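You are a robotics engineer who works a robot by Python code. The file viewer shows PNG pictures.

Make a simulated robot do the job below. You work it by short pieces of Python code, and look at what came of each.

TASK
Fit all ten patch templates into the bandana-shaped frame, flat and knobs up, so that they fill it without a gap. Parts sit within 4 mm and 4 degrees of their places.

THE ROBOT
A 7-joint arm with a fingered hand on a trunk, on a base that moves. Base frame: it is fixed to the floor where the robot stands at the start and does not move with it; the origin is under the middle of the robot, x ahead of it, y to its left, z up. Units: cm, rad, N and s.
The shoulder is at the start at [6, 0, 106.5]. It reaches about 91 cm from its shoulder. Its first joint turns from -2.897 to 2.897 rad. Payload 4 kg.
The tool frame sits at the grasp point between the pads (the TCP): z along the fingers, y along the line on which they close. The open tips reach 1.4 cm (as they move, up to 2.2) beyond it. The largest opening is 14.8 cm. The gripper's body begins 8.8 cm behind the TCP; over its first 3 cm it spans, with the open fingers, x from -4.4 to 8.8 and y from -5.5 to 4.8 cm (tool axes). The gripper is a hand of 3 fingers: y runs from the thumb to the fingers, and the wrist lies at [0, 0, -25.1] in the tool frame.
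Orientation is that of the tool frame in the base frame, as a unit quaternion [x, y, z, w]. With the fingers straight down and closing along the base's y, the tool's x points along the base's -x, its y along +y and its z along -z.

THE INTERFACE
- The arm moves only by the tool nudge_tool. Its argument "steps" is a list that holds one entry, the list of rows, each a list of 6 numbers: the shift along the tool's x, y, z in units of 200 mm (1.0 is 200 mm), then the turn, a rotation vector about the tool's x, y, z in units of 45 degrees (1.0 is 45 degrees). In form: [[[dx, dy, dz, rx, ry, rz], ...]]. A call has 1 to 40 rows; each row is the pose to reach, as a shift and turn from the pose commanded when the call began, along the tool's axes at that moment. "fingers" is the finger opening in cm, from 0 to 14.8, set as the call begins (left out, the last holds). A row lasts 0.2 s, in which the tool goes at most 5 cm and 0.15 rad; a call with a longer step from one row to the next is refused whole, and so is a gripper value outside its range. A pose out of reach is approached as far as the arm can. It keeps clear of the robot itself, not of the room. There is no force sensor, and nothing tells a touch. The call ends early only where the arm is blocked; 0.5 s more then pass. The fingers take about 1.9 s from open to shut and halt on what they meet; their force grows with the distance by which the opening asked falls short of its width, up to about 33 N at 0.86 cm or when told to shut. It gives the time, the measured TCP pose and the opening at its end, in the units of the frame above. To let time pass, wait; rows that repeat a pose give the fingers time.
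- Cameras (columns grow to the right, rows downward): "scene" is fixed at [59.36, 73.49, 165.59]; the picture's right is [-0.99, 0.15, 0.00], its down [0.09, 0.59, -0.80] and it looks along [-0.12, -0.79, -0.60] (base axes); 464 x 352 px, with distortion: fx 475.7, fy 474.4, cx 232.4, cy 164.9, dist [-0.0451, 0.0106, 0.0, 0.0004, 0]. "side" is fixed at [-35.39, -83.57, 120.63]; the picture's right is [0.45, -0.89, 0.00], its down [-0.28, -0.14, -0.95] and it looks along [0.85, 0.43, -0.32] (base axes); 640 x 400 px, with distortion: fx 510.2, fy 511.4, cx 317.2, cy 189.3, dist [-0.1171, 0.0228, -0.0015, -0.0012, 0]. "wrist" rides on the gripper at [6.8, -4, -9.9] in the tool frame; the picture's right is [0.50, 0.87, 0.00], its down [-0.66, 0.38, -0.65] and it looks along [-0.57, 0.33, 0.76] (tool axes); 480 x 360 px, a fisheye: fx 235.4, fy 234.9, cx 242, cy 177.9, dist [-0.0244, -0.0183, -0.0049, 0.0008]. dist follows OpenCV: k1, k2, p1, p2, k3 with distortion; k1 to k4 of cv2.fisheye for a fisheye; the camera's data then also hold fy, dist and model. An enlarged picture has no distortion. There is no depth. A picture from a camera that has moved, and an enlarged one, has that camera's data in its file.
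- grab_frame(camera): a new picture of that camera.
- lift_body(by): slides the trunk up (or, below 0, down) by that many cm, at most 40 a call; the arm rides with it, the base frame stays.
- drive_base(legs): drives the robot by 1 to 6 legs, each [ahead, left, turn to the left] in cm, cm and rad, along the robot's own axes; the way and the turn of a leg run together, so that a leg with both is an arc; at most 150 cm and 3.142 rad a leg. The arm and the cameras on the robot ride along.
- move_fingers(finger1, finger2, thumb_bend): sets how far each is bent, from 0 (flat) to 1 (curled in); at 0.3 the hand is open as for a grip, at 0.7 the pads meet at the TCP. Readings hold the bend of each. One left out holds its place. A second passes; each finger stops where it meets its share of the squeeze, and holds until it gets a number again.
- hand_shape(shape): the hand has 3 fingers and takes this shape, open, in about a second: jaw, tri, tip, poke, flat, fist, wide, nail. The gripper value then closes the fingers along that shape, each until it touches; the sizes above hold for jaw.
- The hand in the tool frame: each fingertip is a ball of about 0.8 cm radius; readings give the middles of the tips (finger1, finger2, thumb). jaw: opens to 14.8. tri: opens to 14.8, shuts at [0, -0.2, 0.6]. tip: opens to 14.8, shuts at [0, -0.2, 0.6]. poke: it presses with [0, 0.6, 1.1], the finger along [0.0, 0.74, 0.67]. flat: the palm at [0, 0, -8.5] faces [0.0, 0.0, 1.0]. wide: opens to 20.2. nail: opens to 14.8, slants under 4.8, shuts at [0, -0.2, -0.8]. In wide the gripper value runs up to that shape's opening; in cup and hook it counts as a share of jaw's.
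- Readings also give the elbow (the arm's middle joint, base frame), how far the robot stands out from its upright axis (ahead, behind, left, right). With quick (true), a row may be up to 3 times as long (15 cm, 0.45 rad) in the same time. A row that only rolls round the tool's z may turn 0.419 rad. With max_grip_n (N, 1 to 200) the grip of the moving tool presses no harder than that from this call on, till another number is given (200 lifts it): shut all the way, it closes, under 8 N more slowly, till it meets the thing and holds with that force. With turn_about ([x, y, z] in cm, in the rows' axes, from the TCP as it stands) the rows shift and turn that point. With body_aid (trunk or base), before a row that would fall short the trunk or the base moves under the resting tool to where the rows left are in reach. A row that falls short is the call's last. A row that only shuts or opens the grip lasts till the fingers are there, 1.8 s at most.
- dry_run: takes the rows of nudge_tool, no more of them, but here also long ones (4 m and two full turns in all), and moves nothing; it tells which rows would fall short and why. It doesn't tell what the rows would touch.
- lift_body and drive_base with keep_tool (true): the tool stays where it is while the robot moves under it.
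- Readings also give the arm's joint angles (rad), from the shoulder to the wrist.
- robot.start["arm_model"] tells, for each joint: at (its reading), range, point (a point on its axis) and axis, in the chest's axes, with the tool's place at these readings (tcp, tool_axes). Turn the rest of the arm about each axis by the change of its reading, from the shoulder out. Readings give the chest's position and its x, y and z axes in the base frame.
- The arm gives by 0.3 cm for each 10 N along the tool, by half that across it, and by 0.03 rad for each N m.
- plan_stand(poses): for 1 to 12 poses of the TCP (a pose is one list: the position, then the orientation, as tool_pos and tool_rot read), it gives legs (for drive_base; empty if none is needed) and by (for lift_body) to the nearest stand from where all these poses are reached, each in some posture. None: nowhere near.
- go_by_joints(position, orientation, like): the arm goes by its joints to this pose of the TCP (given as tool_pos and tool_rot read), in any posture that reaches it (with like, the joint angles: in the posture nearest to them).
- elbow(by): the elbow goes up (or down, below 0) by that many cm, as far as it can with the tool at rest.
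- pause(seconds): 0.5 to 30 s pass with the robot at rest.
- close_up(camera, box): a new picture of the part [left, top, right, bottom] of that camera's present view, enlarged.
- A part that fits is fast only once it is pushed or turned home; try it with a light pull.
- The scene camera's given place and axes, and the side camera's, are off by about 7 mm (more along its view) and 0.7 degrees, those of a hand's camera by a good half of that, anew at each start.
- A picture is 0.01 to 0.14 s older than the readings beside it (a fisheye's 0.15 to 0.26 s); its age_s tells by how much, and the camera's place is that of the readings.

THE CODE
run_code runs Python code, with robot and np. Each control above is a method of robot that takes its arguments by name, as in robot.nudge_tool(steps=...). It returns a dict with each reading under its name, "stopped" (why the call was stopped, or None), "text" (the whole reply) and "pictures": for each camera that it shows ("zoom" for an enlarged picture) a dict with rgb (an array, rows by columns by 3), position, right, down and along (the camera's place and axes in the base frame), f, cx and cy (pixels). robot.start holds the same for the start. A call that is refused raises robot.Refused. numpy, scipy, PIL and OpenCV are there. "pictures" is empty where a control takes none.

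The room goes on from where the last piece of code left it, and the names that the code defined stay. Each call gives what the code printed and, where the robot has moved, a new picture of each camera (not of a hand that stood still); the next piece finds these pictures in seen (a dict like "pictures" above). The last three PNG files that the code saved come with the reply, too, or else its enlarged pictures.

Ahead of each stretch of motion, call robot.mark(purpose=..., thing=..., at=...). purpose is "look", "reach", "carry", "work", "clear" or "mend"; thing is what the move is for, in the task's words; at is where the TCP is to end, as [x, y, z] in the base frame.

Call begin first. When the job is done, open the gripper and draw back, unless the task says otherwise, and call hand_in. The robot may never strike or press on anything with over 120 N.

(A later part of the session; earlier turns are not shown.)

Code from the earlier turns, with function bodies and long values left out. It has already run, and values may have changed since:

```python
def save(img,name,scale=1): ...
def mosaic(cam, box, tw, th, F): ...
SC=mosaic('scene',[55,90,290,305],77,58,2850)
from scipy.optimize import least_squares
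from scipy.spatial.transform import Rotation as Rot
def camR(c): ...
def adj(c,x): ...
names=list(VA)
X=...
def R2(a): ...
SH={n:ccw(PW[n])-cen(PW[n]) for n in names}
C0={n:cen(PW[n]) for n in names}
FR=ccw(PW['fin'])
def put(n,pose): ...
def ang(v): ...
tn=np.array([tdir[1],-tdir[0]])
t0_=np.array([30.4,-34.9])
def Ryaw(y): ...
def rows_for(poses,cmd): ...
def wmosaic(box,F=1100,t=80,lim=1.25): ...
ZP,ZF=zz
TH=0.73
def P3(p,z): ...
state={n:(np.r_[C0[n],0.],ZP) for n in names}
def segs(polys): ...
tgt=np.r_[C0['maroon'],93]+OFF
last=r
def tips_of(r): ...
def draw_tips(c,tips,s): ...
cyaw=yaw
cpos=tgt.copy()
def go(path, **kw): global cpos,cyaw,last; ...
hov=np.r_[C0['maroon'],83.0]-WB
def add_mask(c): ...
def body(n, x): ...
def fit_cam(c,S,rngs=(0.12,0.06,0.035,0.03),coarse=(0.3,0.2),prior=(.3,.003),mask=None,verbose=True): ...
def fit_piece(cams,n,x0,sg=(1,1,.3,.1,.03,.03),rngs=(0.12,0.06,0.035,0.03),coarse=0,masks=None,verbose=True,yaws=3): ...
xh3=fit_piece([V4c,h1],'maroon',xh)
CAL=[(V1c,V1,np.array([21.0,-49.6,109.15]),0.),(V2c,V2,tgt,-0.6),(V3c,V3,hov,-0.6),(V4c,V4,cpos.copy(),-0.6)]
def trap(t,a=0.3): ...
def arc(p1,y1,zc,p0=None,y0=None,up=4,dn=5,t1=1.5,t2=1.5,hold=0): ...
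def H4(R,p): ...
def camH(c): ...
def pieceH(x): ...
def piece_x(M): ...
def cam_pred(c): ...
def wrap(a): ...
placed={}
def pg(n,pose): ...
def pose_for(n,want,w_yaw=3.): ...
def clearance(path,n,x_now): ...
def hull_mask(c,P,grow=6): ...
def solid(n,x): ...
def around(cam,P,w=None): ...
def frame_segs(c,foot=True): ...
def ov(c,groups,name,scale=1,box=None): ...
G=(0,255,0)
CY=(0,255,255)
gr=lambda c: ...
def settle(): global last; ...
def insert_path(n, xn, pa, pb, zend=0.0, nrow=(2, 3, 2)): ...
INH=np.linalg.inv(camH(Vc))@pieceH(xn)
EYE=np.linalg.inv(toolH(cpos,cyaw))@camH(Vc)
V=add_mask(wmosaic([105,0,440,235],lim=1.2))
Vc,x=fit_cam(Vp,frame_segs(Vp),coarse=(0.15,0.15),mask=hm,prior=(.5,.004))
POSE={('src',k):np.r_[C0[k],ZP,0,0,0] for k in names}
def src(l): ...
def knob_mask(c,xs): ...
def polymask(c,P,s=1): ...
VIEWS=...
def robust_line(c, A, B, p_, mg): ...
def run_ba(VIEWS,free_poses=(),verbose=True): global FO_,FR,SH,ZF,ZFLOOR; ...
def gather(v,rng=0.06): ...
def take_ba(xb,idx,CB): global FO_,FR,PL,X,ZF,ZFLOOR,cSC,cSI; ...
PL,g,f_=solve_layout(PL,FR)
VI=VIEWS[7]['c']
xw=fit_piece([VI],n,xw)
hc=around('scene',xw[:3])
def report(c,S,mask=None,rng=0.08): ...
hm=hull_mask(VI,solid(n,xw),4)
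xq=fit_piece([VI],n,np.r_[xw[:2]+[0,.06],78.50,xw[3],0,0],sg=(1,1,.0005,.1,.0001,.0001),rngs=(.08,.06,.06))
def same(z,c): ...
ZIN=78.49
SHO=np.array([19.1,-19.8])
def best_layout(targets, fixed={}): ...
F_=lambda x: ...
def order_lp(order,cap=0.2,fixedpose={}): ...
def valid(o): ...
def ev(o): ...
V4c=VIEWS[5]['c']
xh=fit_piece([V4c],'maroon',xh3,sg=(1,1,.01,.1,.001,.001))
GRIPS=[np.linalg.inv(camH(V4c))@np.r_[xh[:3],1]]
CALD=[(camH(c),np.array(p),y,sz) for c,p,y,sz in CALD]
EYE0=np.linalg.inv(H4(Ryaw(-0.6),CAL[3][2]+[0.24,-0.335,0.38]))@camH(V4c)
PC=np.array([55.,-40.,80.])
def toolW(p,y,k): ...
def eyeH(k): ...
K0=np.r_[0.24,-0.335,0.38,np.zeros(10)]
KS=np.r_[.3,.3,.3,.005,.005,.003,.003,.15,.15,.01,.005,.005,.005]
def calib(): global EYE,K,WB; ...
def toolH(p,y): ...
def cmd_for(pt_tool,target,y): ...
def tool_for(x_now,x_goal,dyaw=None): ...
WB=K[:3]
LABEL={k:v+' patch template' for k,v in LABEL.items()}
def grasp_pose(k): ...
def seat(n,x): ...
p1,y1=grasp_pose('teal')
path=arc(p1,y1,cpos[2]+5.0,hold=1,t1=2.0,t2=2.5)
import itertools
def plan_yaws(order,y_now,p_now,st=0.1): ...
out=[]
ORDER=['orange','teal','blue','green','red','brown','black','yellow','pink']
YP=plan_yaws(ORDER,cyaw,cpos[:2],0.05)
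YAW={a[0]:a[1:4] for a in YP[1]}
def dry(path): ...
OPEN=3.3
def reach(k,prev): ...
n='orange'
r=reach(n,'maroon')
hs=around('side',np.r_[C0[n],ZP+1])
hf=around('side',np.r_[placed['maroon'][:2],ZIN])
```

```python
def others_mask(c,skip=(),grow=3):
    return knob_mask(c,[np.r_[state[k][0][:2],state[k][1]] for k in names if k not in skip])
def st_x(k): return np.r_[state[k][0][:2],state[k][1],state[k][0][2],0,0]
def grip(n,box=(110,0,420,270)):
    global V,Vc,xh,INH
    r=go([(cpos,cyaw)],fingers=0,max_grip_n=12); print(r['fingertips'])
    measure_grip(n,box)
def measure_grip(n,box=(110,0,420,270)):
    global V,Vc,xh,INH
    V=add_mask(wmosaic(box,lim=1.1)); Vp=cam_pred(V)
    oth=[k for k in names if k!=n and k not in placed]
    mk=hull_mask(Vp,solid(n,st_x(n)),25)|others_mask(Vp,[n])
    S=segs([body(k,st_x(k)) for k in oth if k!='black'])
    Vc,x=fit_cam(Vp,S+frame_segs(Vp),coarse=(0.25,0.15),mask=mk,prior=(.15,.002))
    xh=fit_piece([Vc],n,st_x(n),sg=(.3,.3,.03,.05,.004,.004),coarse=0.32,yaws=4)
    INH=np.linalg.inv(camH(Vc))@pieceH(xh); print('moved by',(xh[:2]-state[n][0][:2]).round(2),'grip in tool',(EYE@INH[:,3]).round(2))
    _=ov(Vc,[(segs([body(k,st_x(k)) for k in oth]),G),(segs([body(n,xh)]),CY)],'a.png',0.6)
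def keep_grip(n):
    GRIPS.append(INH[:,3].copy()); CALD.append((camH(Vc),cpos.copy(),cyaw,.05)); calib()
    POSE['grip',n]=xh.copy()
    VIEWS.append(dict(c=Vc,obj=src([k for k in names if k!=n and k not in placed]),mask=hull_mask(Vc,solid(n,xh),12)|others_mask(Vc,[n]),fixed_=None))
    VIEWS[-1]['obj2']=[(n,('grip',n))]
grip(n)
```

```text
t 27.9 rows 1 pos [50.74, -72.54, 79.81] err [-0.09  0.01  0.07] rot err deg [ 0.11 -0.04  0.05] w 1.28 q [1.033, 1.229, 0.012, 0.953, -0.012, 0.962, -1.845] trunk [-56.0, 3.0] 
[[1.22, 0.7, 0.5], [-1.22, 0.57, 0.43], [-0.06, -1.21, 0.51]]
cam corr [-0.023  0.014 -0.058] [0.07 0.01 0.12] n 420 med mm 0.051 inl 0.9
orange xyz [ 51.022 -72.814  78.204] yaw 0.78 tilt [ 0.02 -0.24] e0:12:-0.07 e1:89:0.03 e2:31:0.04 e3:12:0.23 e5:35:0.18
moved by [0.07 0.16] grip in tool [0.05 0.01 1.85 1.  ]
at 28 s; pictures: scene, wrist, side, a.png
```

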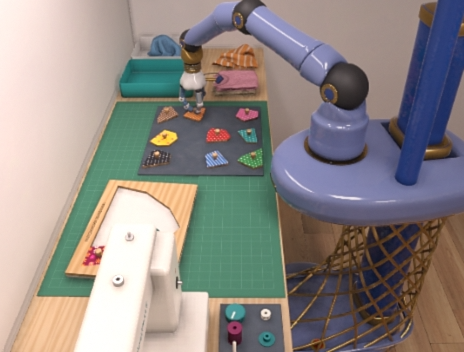

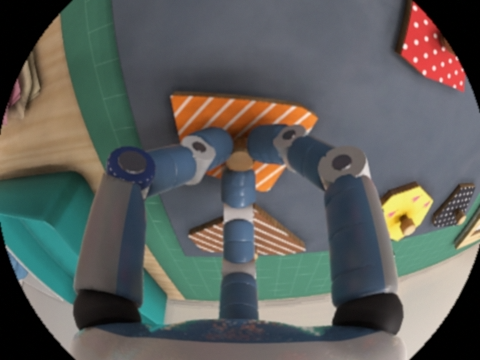

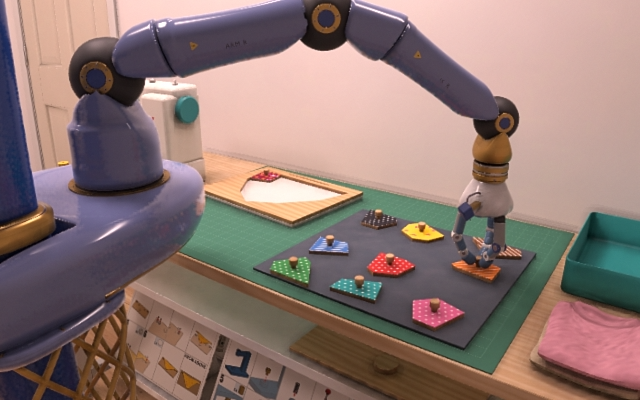

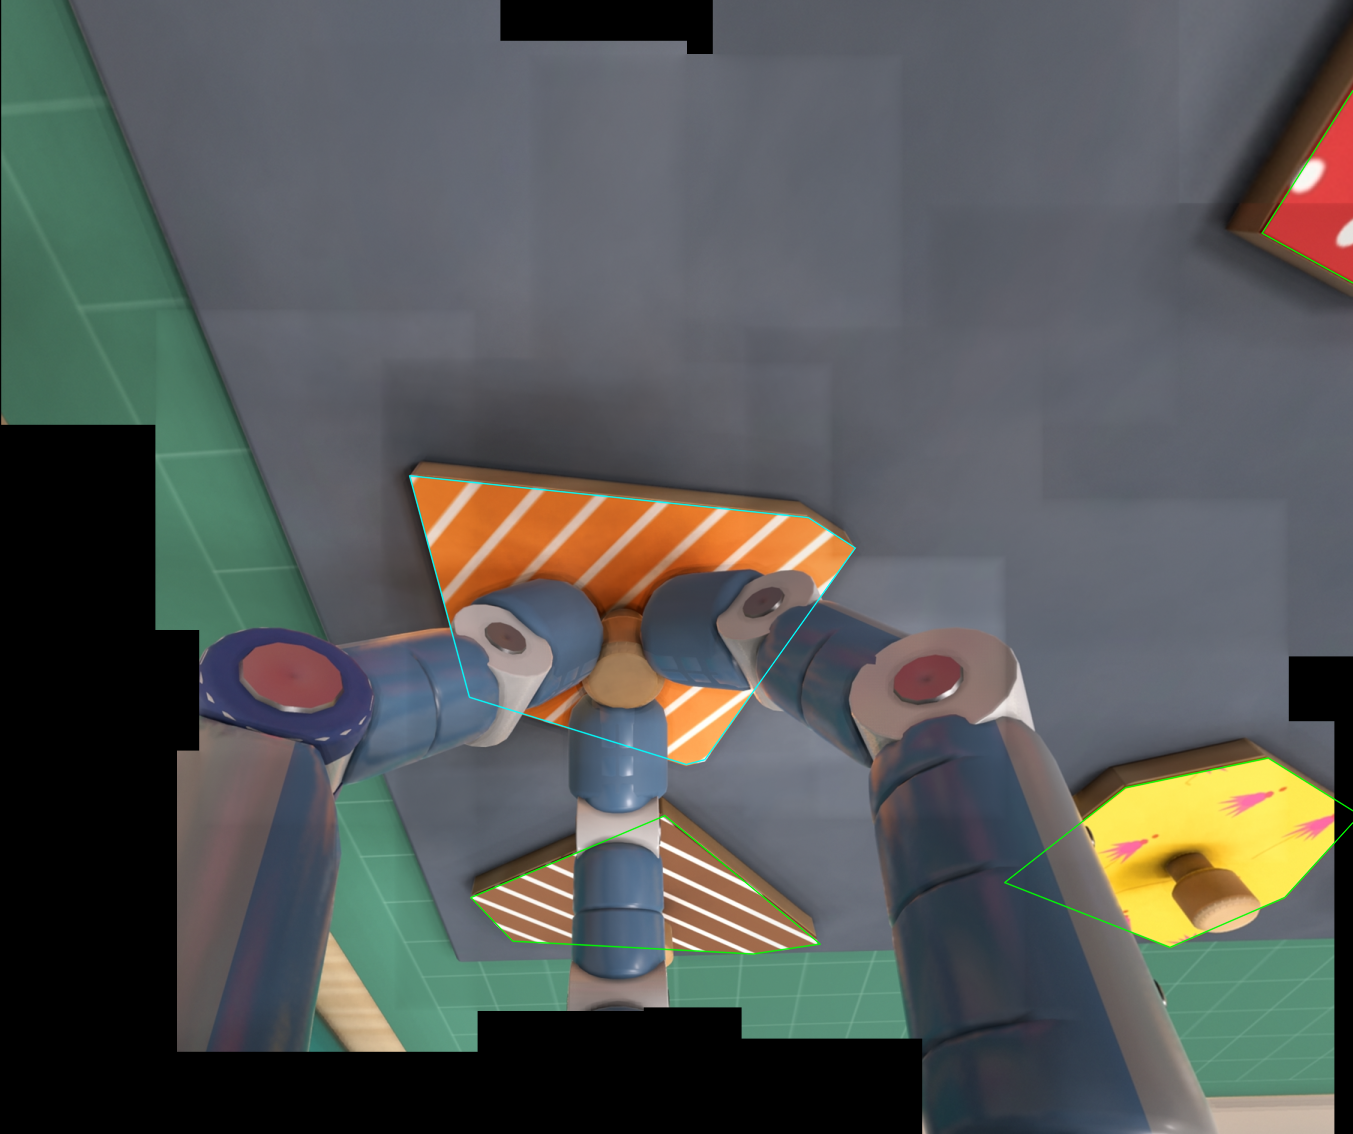

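```python
keep_grip(n)
from scipy.optimize import minimize
sc,xo=order_lp(['maroon']+ORDER,cap=0.25,fixedpose={'maroon':1})
FIN={k:PL[k]+xo[3*i:3*i+3] for i,k in enumerate(names)}
def sat(p,q):
    def one(a,b):
        e=np.roll(a,-1,0)-a; nr=np.c_[e[:,1],-e[:,0]]/np.linalg.norm(e,axis=1)[:,None]
        return ((b[:,None]-a[None])*nr[None]).sum(2).min(0).max()
    return max(one(p,q),one(q,p))
def clear_list(n,pose):
    q=put(n,pose); e=np.roll(FR,-1,0)-FR; nr=np.c_[e[:,1],-e[:,0]]/np.linalg.norm(e,axis=1)[:,None]
    return np.r_[-((q[:,None]-FR[None])*nr[None]).sum(2).max(0),[sat(q,put(k,p)) for k,p in placed.items() if k!=n]]
def entry(n,fin,want=0.25,w=0.08):
    P=lambda x:fin+np.r_[x[:2],x[2]/4]
    s_=minimize(lambda x:-x[3]+w*(x[0]**2+x[1]**2)+0.5*x[2]**2,np.zeros(4),method='SLSQP',bounds=[(-1.5,1.5),(-1.5,1.5),(-.1,.1),(-1,want)],constraints={'type':'ineq','fun':lambda x:clear_list(n,P(x))-x[3]})
    print('entry offset mm',(10*s_.x[:2]).round(1),'turn',np.degrees(s_.x[2]/4).round(2),'clearance mm',(10*s_.x[3]).round(2)); return P(s_.x)
HOVER=0.45
def carry(n,pa):
    d=YAW[n][1]+wrap(pa[2]-xh[3]-YAW[n][1])
    p1,y1=tool_for(xh,np.r_[pa[:2],ZF+HOVER+TH,pa[2]],d)
    path=arc(p1,y1,cpos[2]+5.2,t2=2.0); cl=clearance(path,n,xh); print('clearance',cl); assert cl[0]>0.6 and dry(path)
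    robot.mark(purpose='carry',thing=LABEL[n],at=[round(p1[0],1),round(p1[1],1),round(p1[2]-1.3,1)])
    go(path); settle()
def placed_segs(c,skip=()):
    return segs([body(k,st_x(k)) for k in placed if k not in skip])
def measure_place(n,box=(70,0,415,250),coarse=(0.3,0.15),yaws=5,pc=0.24,zsg=.3):
    global V,Vc,xw,hs,hc,hm
    V=add_mask(wmosaic(box,lim=1.25)); Vp=cam_pred(V); xp=piece_x(camH(Vp)@INH)
    hm=hull_mask(Vp,solid(n,xp),25)|others_mask(Vp,[n],10)
    fs=lambda c:frame_segs(c,foot=False)+[s for s in frame_segs(c)[11:] if False]
    Vc,x=fit_cam(Vp,frame_segs(Vp),coarse=coarse,mask=hm|foot_mask(Vp),prior=(.2,.002))
    xr=piece_x(camH(Vc)@INH)
    xw=fit_piece([Vc],n,xr,sg=(.3,.3,zsg,.1,.03,.03),coarse=pc,yaws=yaws); print('  slip in grip',(xw-xr)[:3].round(2),np.degrees(wrap(xw[3]-xr[3])).round(2)); pg(n,xw[[0,1,3]])
    hs=around('side',xw[:3]); hc=around('scene',xw[:3]); draw_place(n,xw)
def foot_mask(c):
    # hides what the seated patches cover below their tops, but not the frame's upper edge beside them
    mk=np.zeros(c['rgb'].shape[:2],bool)
    for k in placed:
        b=body(k,st_x(k)); ctr=b.mean(0); b=ctr+(b-ctr)*0.97; b=b[((b-c['position'])@camR(c)[2])>1.5]
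        if len(b)>2: mk|=hull_mask(c,b,0)
    return mk
def draw_place(n,x):
    gr=lambda c:[(frame_segs(c,False)+placed_segs(c),G),(segs([body(n,x)]),CY)]
    _=ov(Vc,gr(Vc),'a.png',0.6)
    save(np.vstack([ov(hs,gr(hs),None,3.5,box=(110,110,530,290)),ov(hc,gr(hc),None,3.5,box=(22,60,442,300))]),'b.png')
pa=entry(n,FIN[n]); pg(n,FIN[n]); pg(n,pa)
carry(n,pa); measure_place(n)
```

```text
calib [ 2.006e-01 -3.952e-01  3.391e-01  1.000e-03 -2.300e-03 -1.200e-03
 -0.000e+00  1.240e-02  2.720e-02  0.000e+00 -4.000e-04 -1.000e-04
  0.000e+00] last res [-0.013  0.007 -0.032]
entry offset mm [ 0.1 -2.5] turn 0.02 clearance mm 2.5
  gaps mm orange {'w0': [0.36, 0.36], 'w1': [0.21, 0.18], 'maroon': [2.52, 2.32]}
  gaps mm orange {'w0': [2.82, 2.82], 'w1': [2.5, 2.5], 'maroon': [2.67, 2.5]}
clearance (np.float64(2.54), 'black')
dry: every row is in reach
t 33.2 rows 24 pos [73.23, -9.65, 81.31] err [-0.08  0.16 -0.07] rot err deg [ 0.08 -0.08 -0.16] w 1.28 q [-0.33, 1.019, -0.232, 1.384, 0.284, 0.77, 0.01] trunk [-56.0, 3.0] 
t 33.7 pos [73.23, -9.66, 81.31] err [-0.08  0.15 -0.07] w 1.28 [[1.22, 0.7, 0.5], [-1.22, 0.57, 0.43], [-0.06, -1.21, 0.51]]
cam corr [ 0.091 -0.07  -0.064] [ 0.19 -0.08 -0.07] n 1239 med mm 0.028 inl 0.97
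orange xyz [ 73.558 -10.253  79.801] yaw -47.08 tilt [ 0.55 -0.04] e0:12:-0.07 e1:88:0.03 e2:30:-0.00 e3:13:0.02 e5:35:0.00
  slip in grip [ 0.03 -0.    0.04] -0.17
  gaps mm orange {'w0': [3.65, 3.59], 'w1': [3.76, 3.31], 'maroon': [1.82, 1.27]}
at 34 s; pictures: scene, wrist, side, a.png, b.png
```

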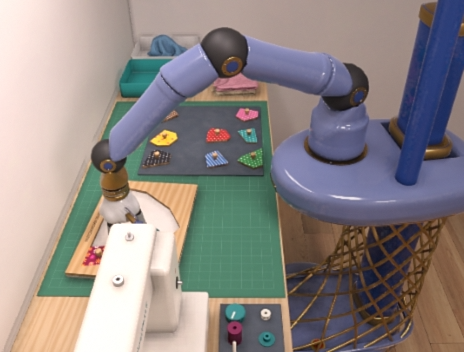

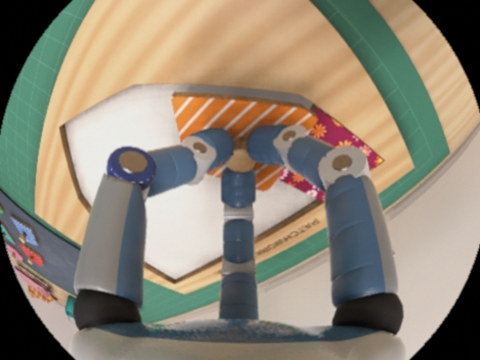

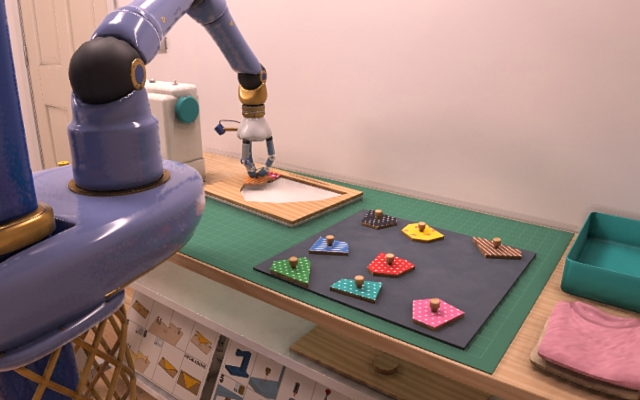

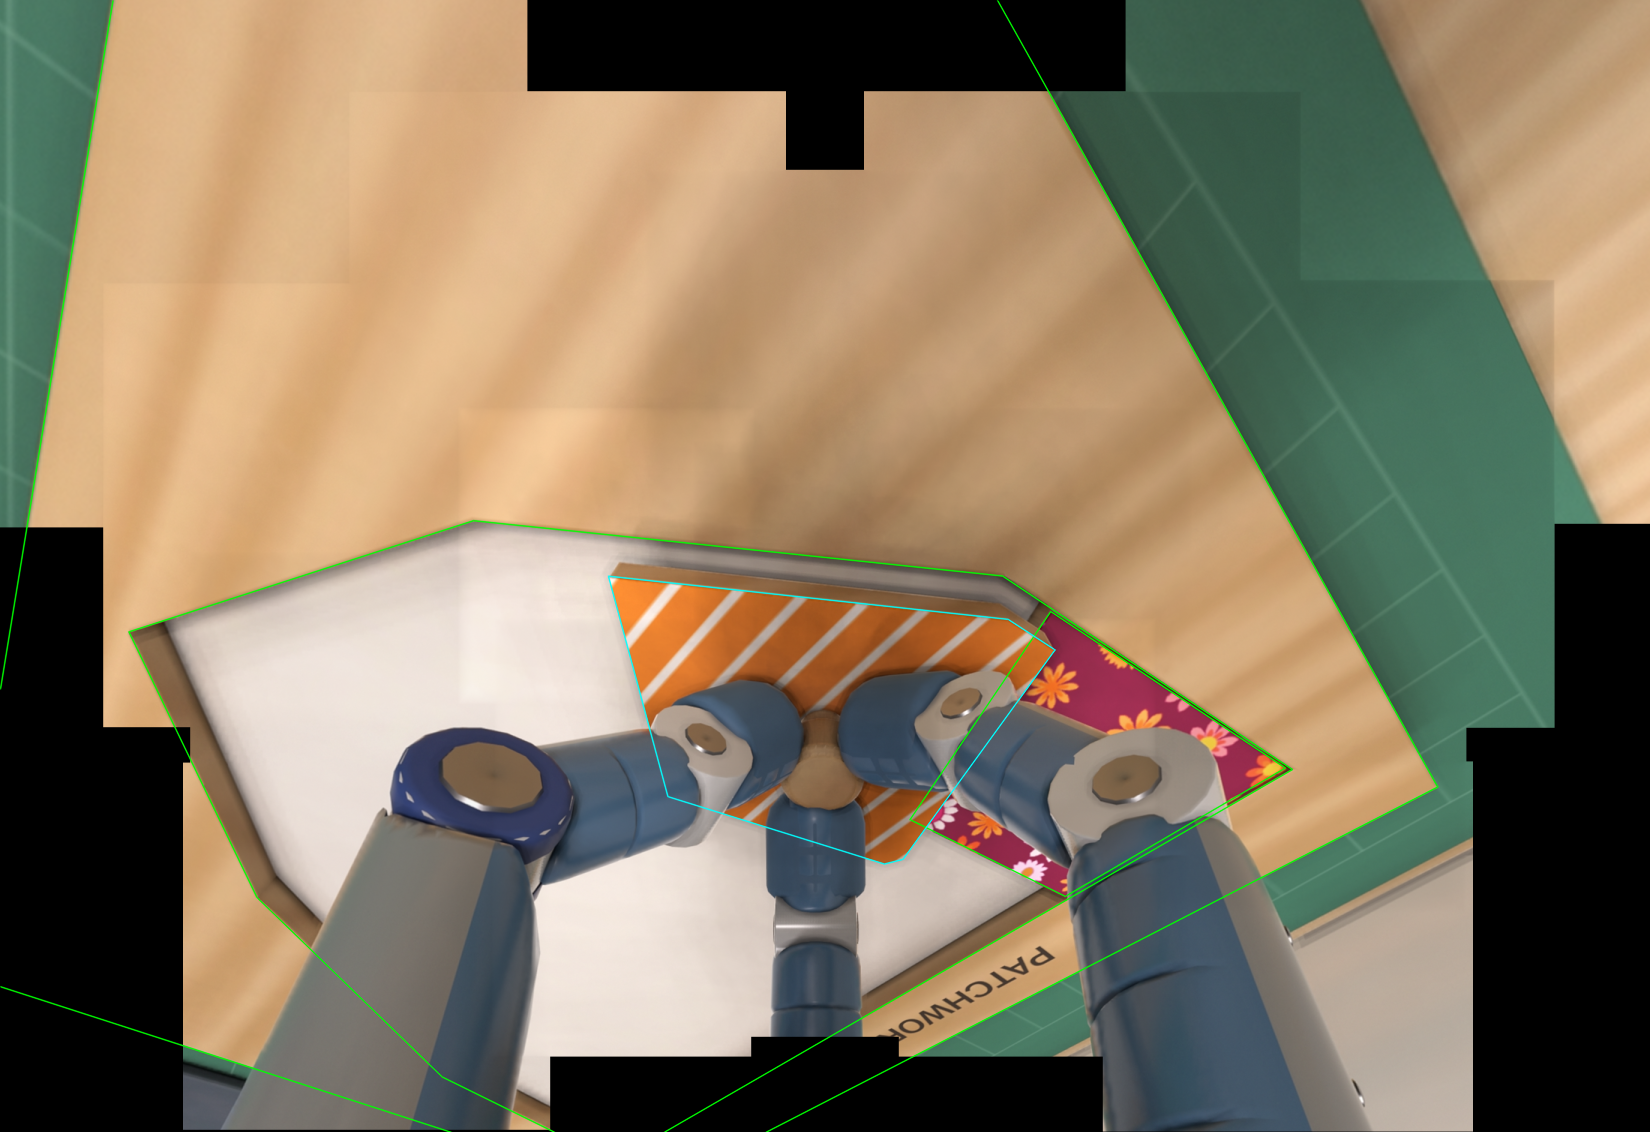

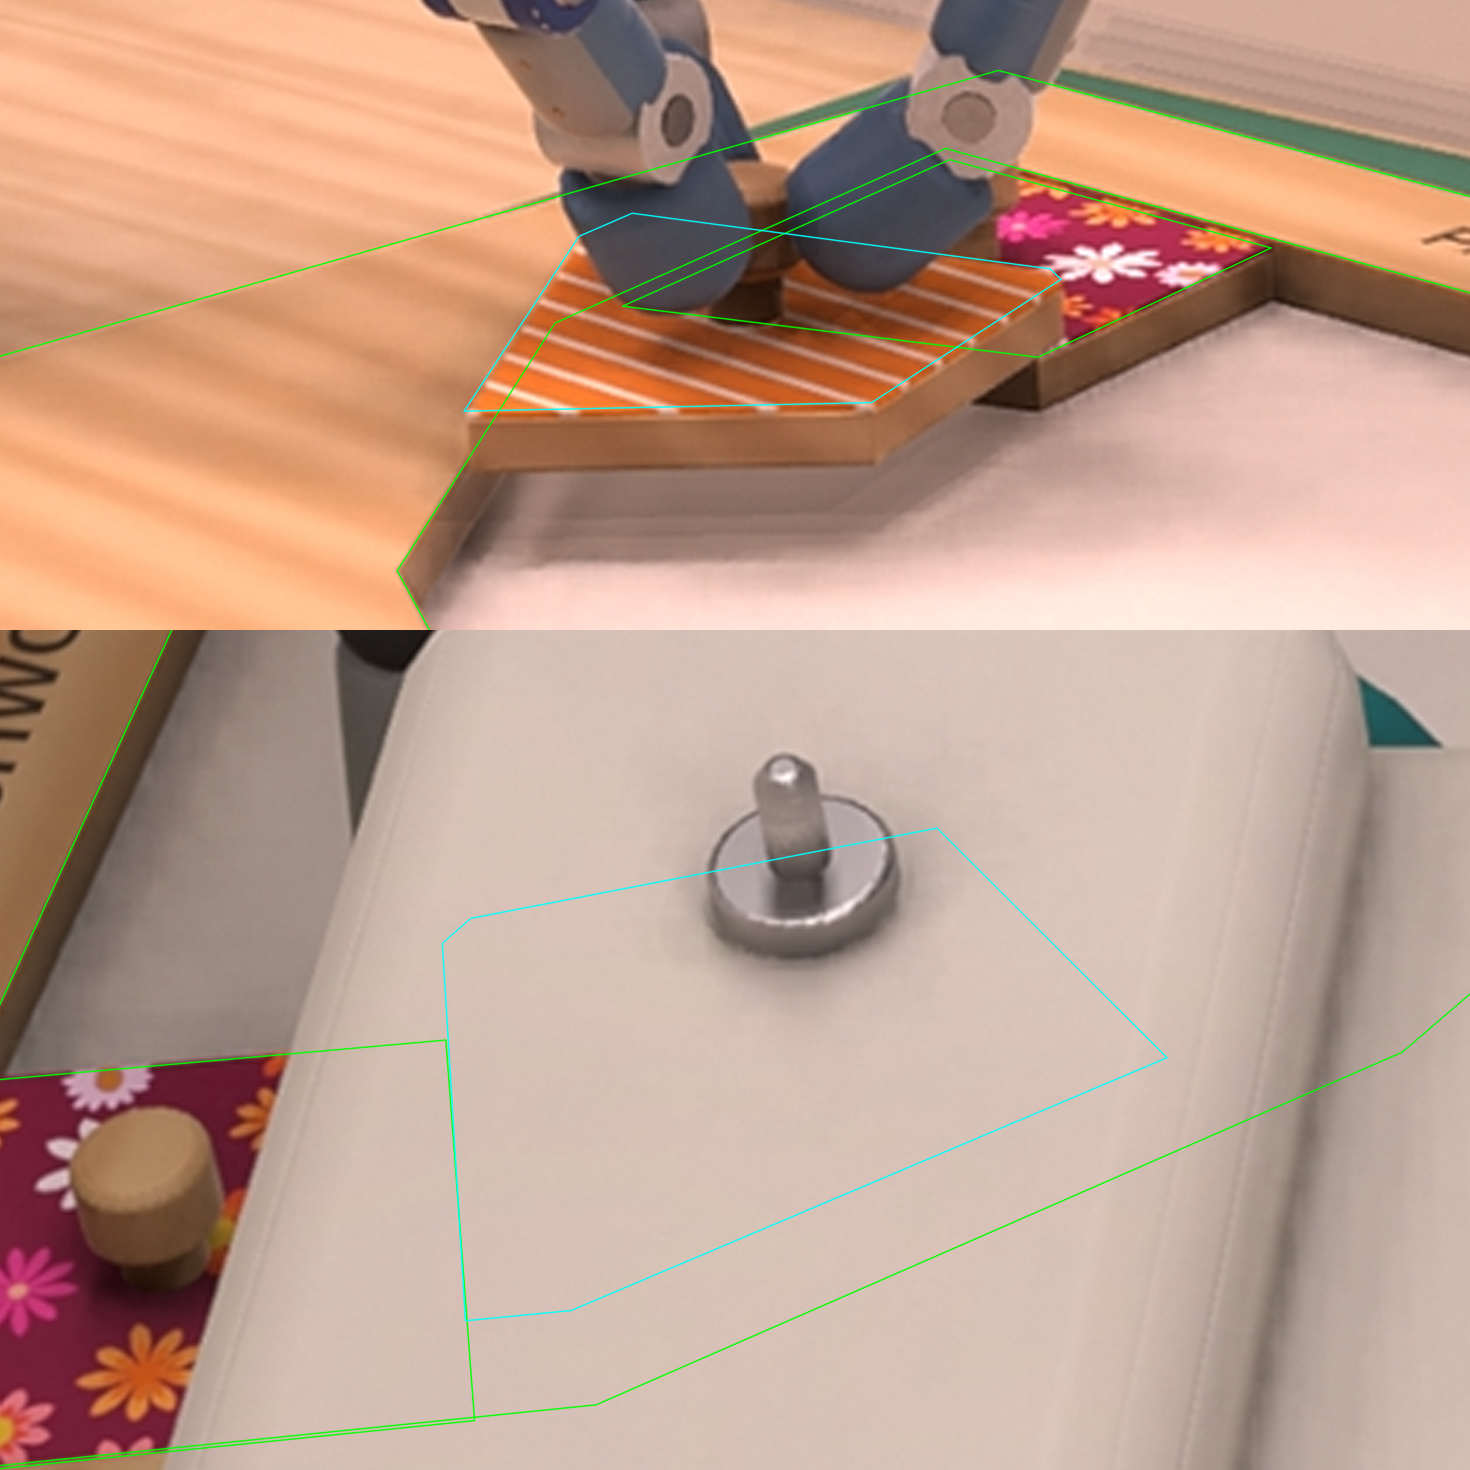

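```python
def offset_poly(p,d):
    e=np.roll(p,-1,0)-p; nr=np.c_[e[:,1],-e[:,0]]/np.linalg.norm(e,axis=1)[:,None]; n0=np.roll(nr,1,0)
    return p+d*(nr+n0)/(1+(nr*n0).sum(1))[:,None]
SH_fit={k:SH[k].copy() for k in names}
for k in names: SH[k]=offset_poly(SH_fit[k],0.012)
xw=fit_piece([Vc],n,xw); pg(n,xw[[0,1,3]])
def keep_hover(n):
    global INH
    INH=np.linalg.inv(camH(Vc))@pieceH(xw); CALD.append((camH(Vc),cpos.copy(),cyaw,.05))
    VIEWS.append(dict(c=Vc,obj=[('frame',None)],mask=hm|foot_mask(Vc),nofoot=True))
def cam_pred(c):
    M=toolH(cpos,cyaw)@EYE; o=dict(c); o['position']=M[:3,3]; o['right'],o['down'],o['along']=M[:3,:3].T; return o
keep_hover(n); calib()
def push_pose(pa,fin,over=0.08):
    d=fin[:2]-pa[:2]; return fin+np.r_[over*d/np.linalg.norm(d),0]
pb=push_pose(pa,FIN[n],0.1); pg(n,pb)
x0_=xw.copy(); c0_=(cpos.copy(),cyaw,Vc['position'].copy())
go(insert_path(n,xw,pa,pb,nrow=(1,3,2))); settle()
measure_place(n,coarse=(0.2,0.1),yaws=2,pc=0.12)
print('commanded',(cpos-c0_[0]).round(3),'camera moved',(Vc['position']-c0_[2]).round(3),'patch moved',(xw-x0_)[:3].round(3))
```

```text
orange xyz [ 73.572 -10.276  79.76 ] yaw -47.07 tilt [ 0.6 -0. ] e0:12:-0.06 e1:88:0.02 e2:30:-0.00 e3:13:0.02 e5:35:-0.00
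  gaps mm orange {'w0': [3.76, 3.69], 'w1': [3.9, 3.47], 'maroon': [1.46, 0.92]}
calib [ 1.912e-01 -4.326e-01  3.258e-01  0.000e+00 -2.000e-03 -7.000e-04
 -6.000e-04 -7.200e-03  7.670e-02  1.000e-04 -6.000e-04  3.000e-04
 -7.000e-04] last res [ 0.008 -0.007 -0.044]
  gaps mm orange {'w0': [-0.76, -0.76], 'w1': [-0.84, -0.87], 'maroon': [2.22, 2.02]}
t 35.1 rows 6 pos [73.0, -9.35, 80.0] err [-0.18  0.02 -0.11] rot err deg [-0.   -0.16 -0.07] w 1.28 q [-0.332, 1.044, -0.225, 1.379, 0.284, 0.749, 0.009] trunk [-56.0, 3.0] 
t 35.6 pos [73.0, -9.35, 80.0] err [-0.18  0.02 -0.11] w 1.28 [[1.22, 0.7, 0.5], [-1.22, 0.57, 0.43], [-0.06, -1.21, 0.51]]
cam corr [-0.005 -0.096 -0.006] [ 0.13 -0.06  0.13] n 896 med mm 0.029 inl 0.97
orange xyz [73.456 -9.964 78.509] yaw -46.5 tilt [ 0.68 -0.17] e0:12:0.18 e1:89:-0.01 e2:30:0.01 e3:12:0.01 e4:4:-0.02 e5:34:-0.00
  slip in grip [ 0.01 -0.04 -0.02] 0.07
  gaps mm orange {'w0': [0.37, 0.43], 'w1': [0.26, 0.55], 'maroon': [2.03, 2.11]}
commanded [-0.135  0.439 -1.27 ] camera moved [-0.184  0.33  -1.232] patch moved [-0.116  0.313 -1.251]
at 36 s; pictures: scene, wrist, side, a.png, b.png
```

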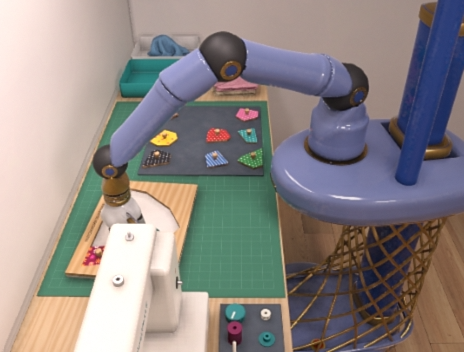

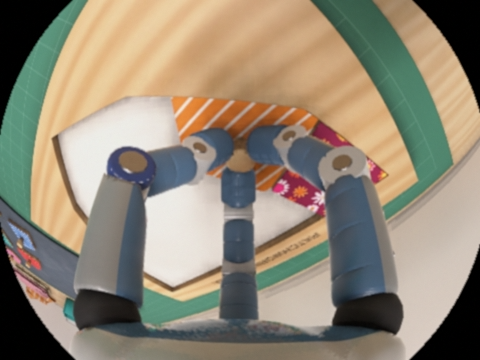

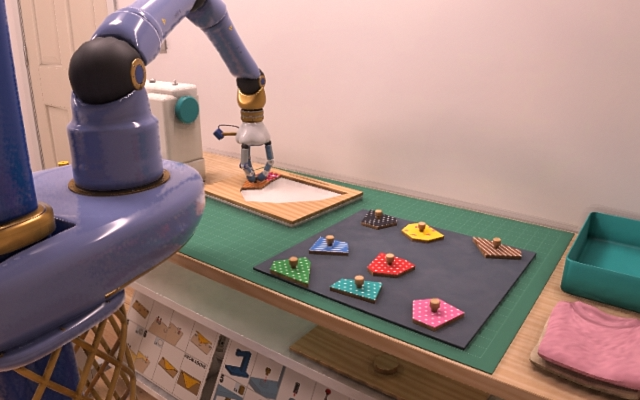

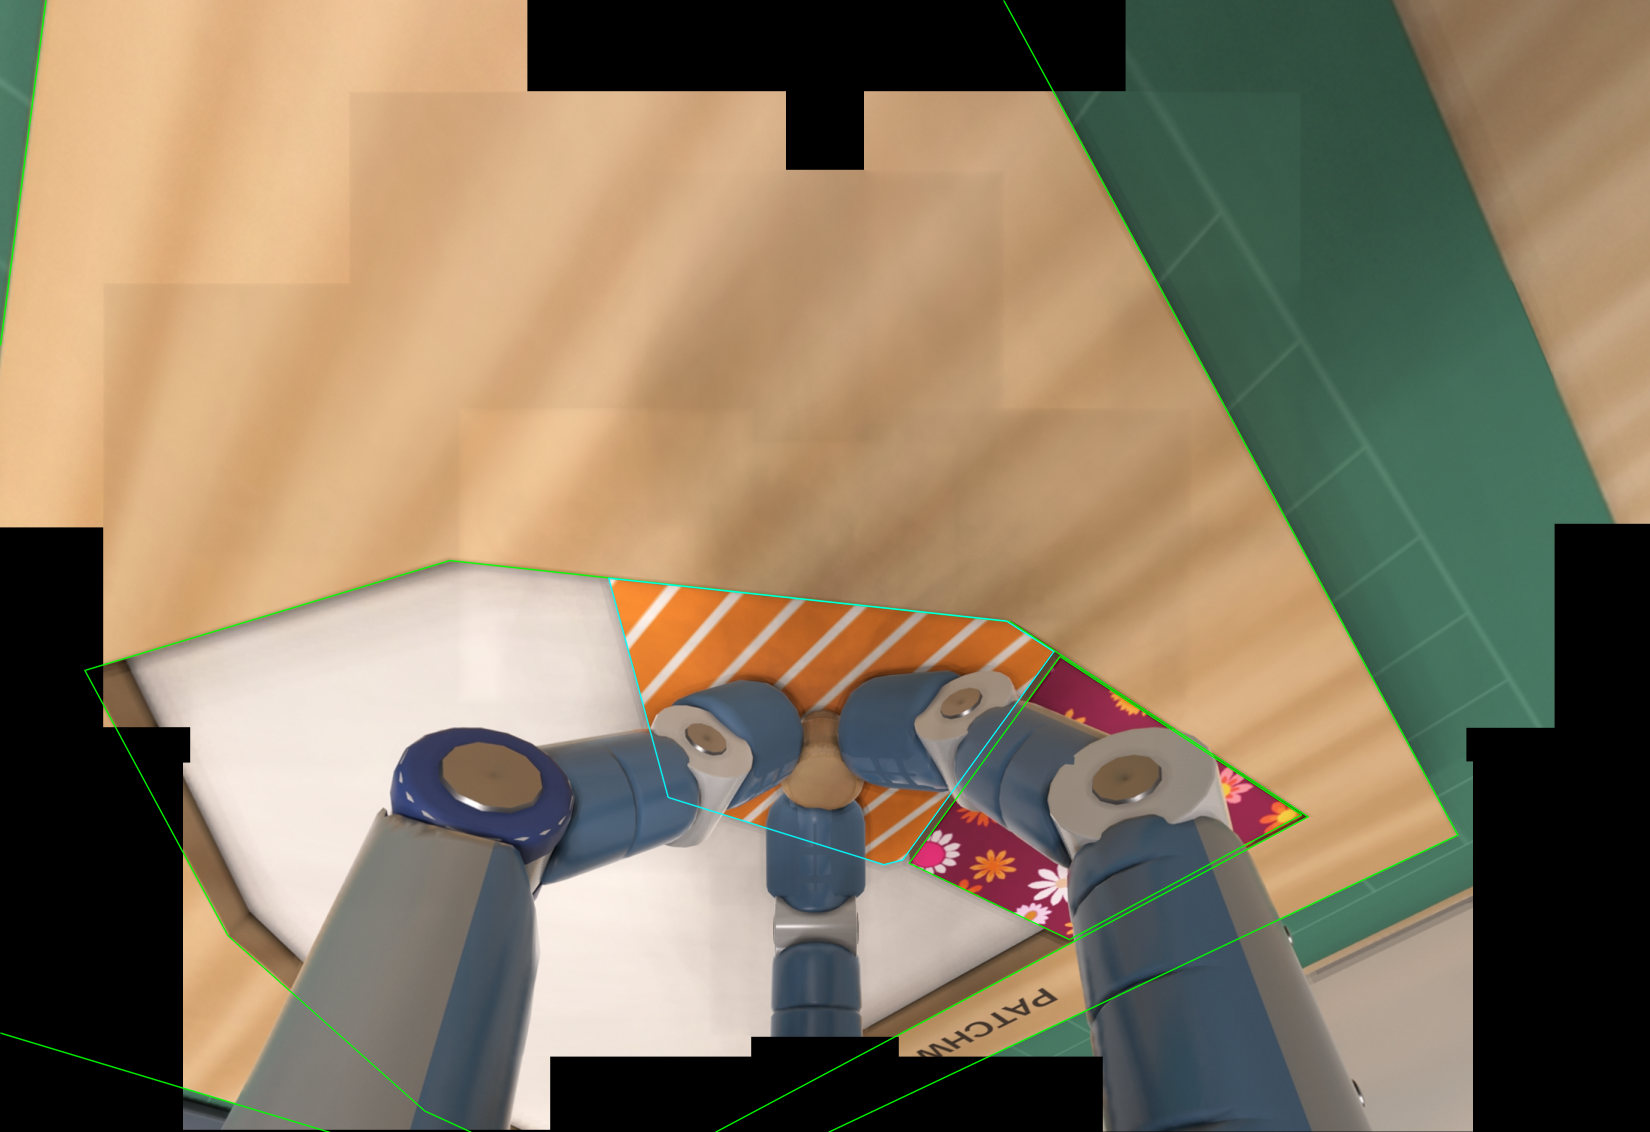

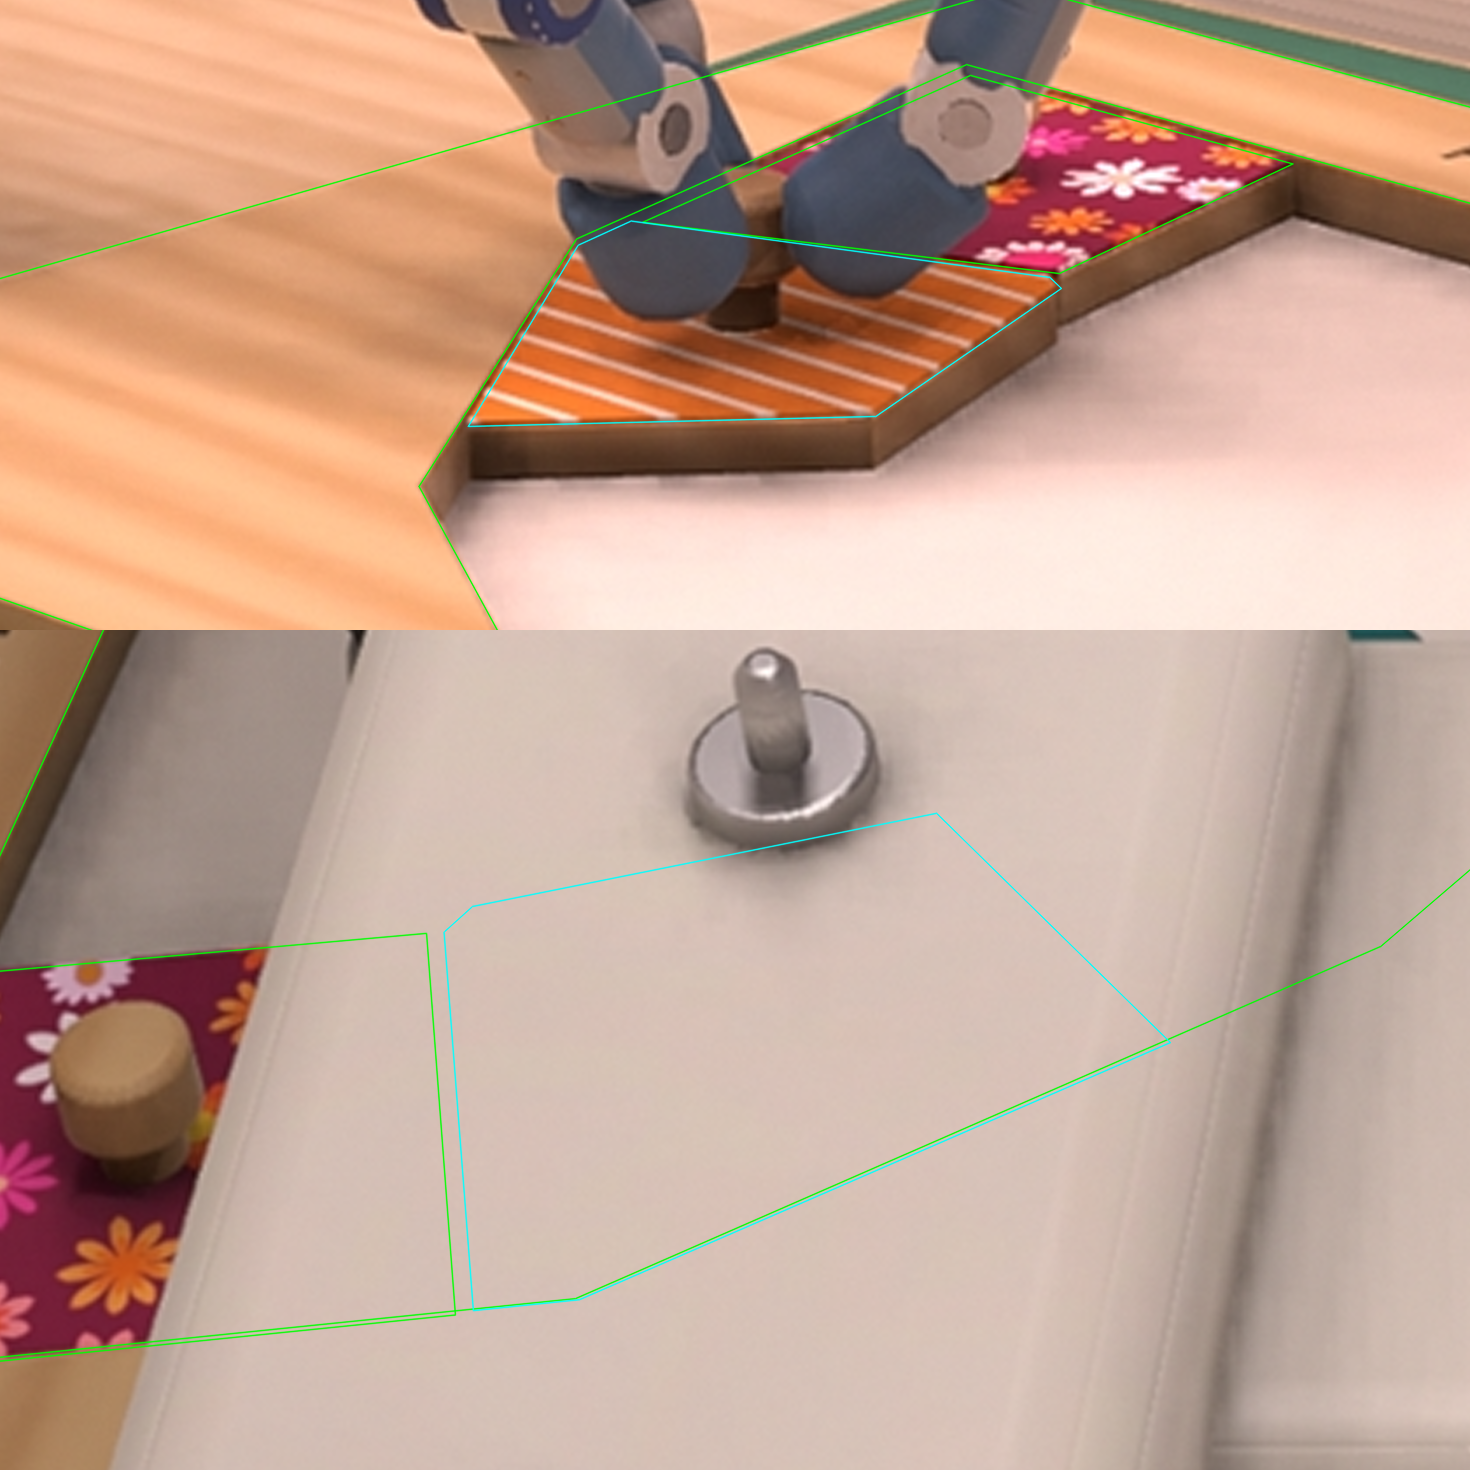

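```python
seat(n,xw)
prev=n; n='teal'; r=reach(n,prev); print(r['fingertips'])
def frame_view():
    a=mosaic('side',[215,160,340,215],106,66,3060); b=mosaic('scene',[72,178,190,278],77,58,2850)
    return adj(a,X[6:12]),adj(b,X[:6])
def machine_mask(c):
    P=np.array([(345,803),(620,803),(645,845),(735,850),(780,1225),(940,1215),(940,1307),(185,1307),(330,825)],float)
    return polymask(c,(P-[SC['cx'],SC['cy']])/SC['f']*c['f']+[c['cx'],c['cy']])
def check_placed(update=()):
    global FS,FC
    FS,FC=frame_view(); ms=[others_mask(FS),others_mask(FC)|machine_mask(FC)]
    out={}
    for k in placed:
        x=fit_piece([FS,FC],k,st_x(k),sg=(.1,.1,.003,.02,.0005,.0005),rngs=(.06,.05),masks=ms); out[k]=x
        print('    moved mm',(10*(x[:2]-placed[k][:2])).round(2),np.degrees(x[3]-placed[k][2]).round(2))
        if k in update: seat(k,x)
    gr=lambda c:[(frame_segs(c,False),G),(placed_segs(c),CY)]
    _=ov(FS,gr(FS),'b.png',2); _=ov(FC,gr(FC),'c.png',2); return out
_=check_placed()
```

```text
dry: every row is in reach
t 37.0 rows 1 pos [73.0, -9.35, 80.0] err [-0.18  0.02 -0.11] rot err deg [-0.   -0.16 -0.07] w 3.22 q [-0.332, 1.042, -0.223, 1.379, 0.284, 0.749, 0.009] trunk [-56.0, 3.0] 
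t 42.0 rows 23 pos [34.62, -55.68, 79.7] err [ 0.07 -0.04 -0.  ] rot err deg [0.35 0.34 0.02] w 3.28 q [0.829, 0.806, -0.386, 2.072, 0.747, 0.408, -0.232] trunk [-56.0, 3.0] 
[[2.08, 1.16, 0.6], [-2.14, 1.22, 0.57], [-0.03, -2.54, 0.51]]
maroon xyz [80.276 -9.244 78.491] yaw 77.66 tilt [ 0.   -0.01] e0:67:-0.02 e1:55:0.42 e2:33:0.59 e3:44:0.10 e0:37:-0.04 e1:66:-0.01 e2:45:-0.18
    moved mm [-0.4  -0.24] -0.18
orange xyz [73.589 -9.872 78.49 ] yaw -46.43 tilt [-0.01 -0.  ] e0:12:0.04 e1:89:-0.04 e2:60:0.02 e3:66:-0.21 e4:4:-0.18 e5:45:-0.05
    moved mm [1.33 0.92] 0.07
at 42 s; pictures: scene, wrist, side, b.png, c.png
```

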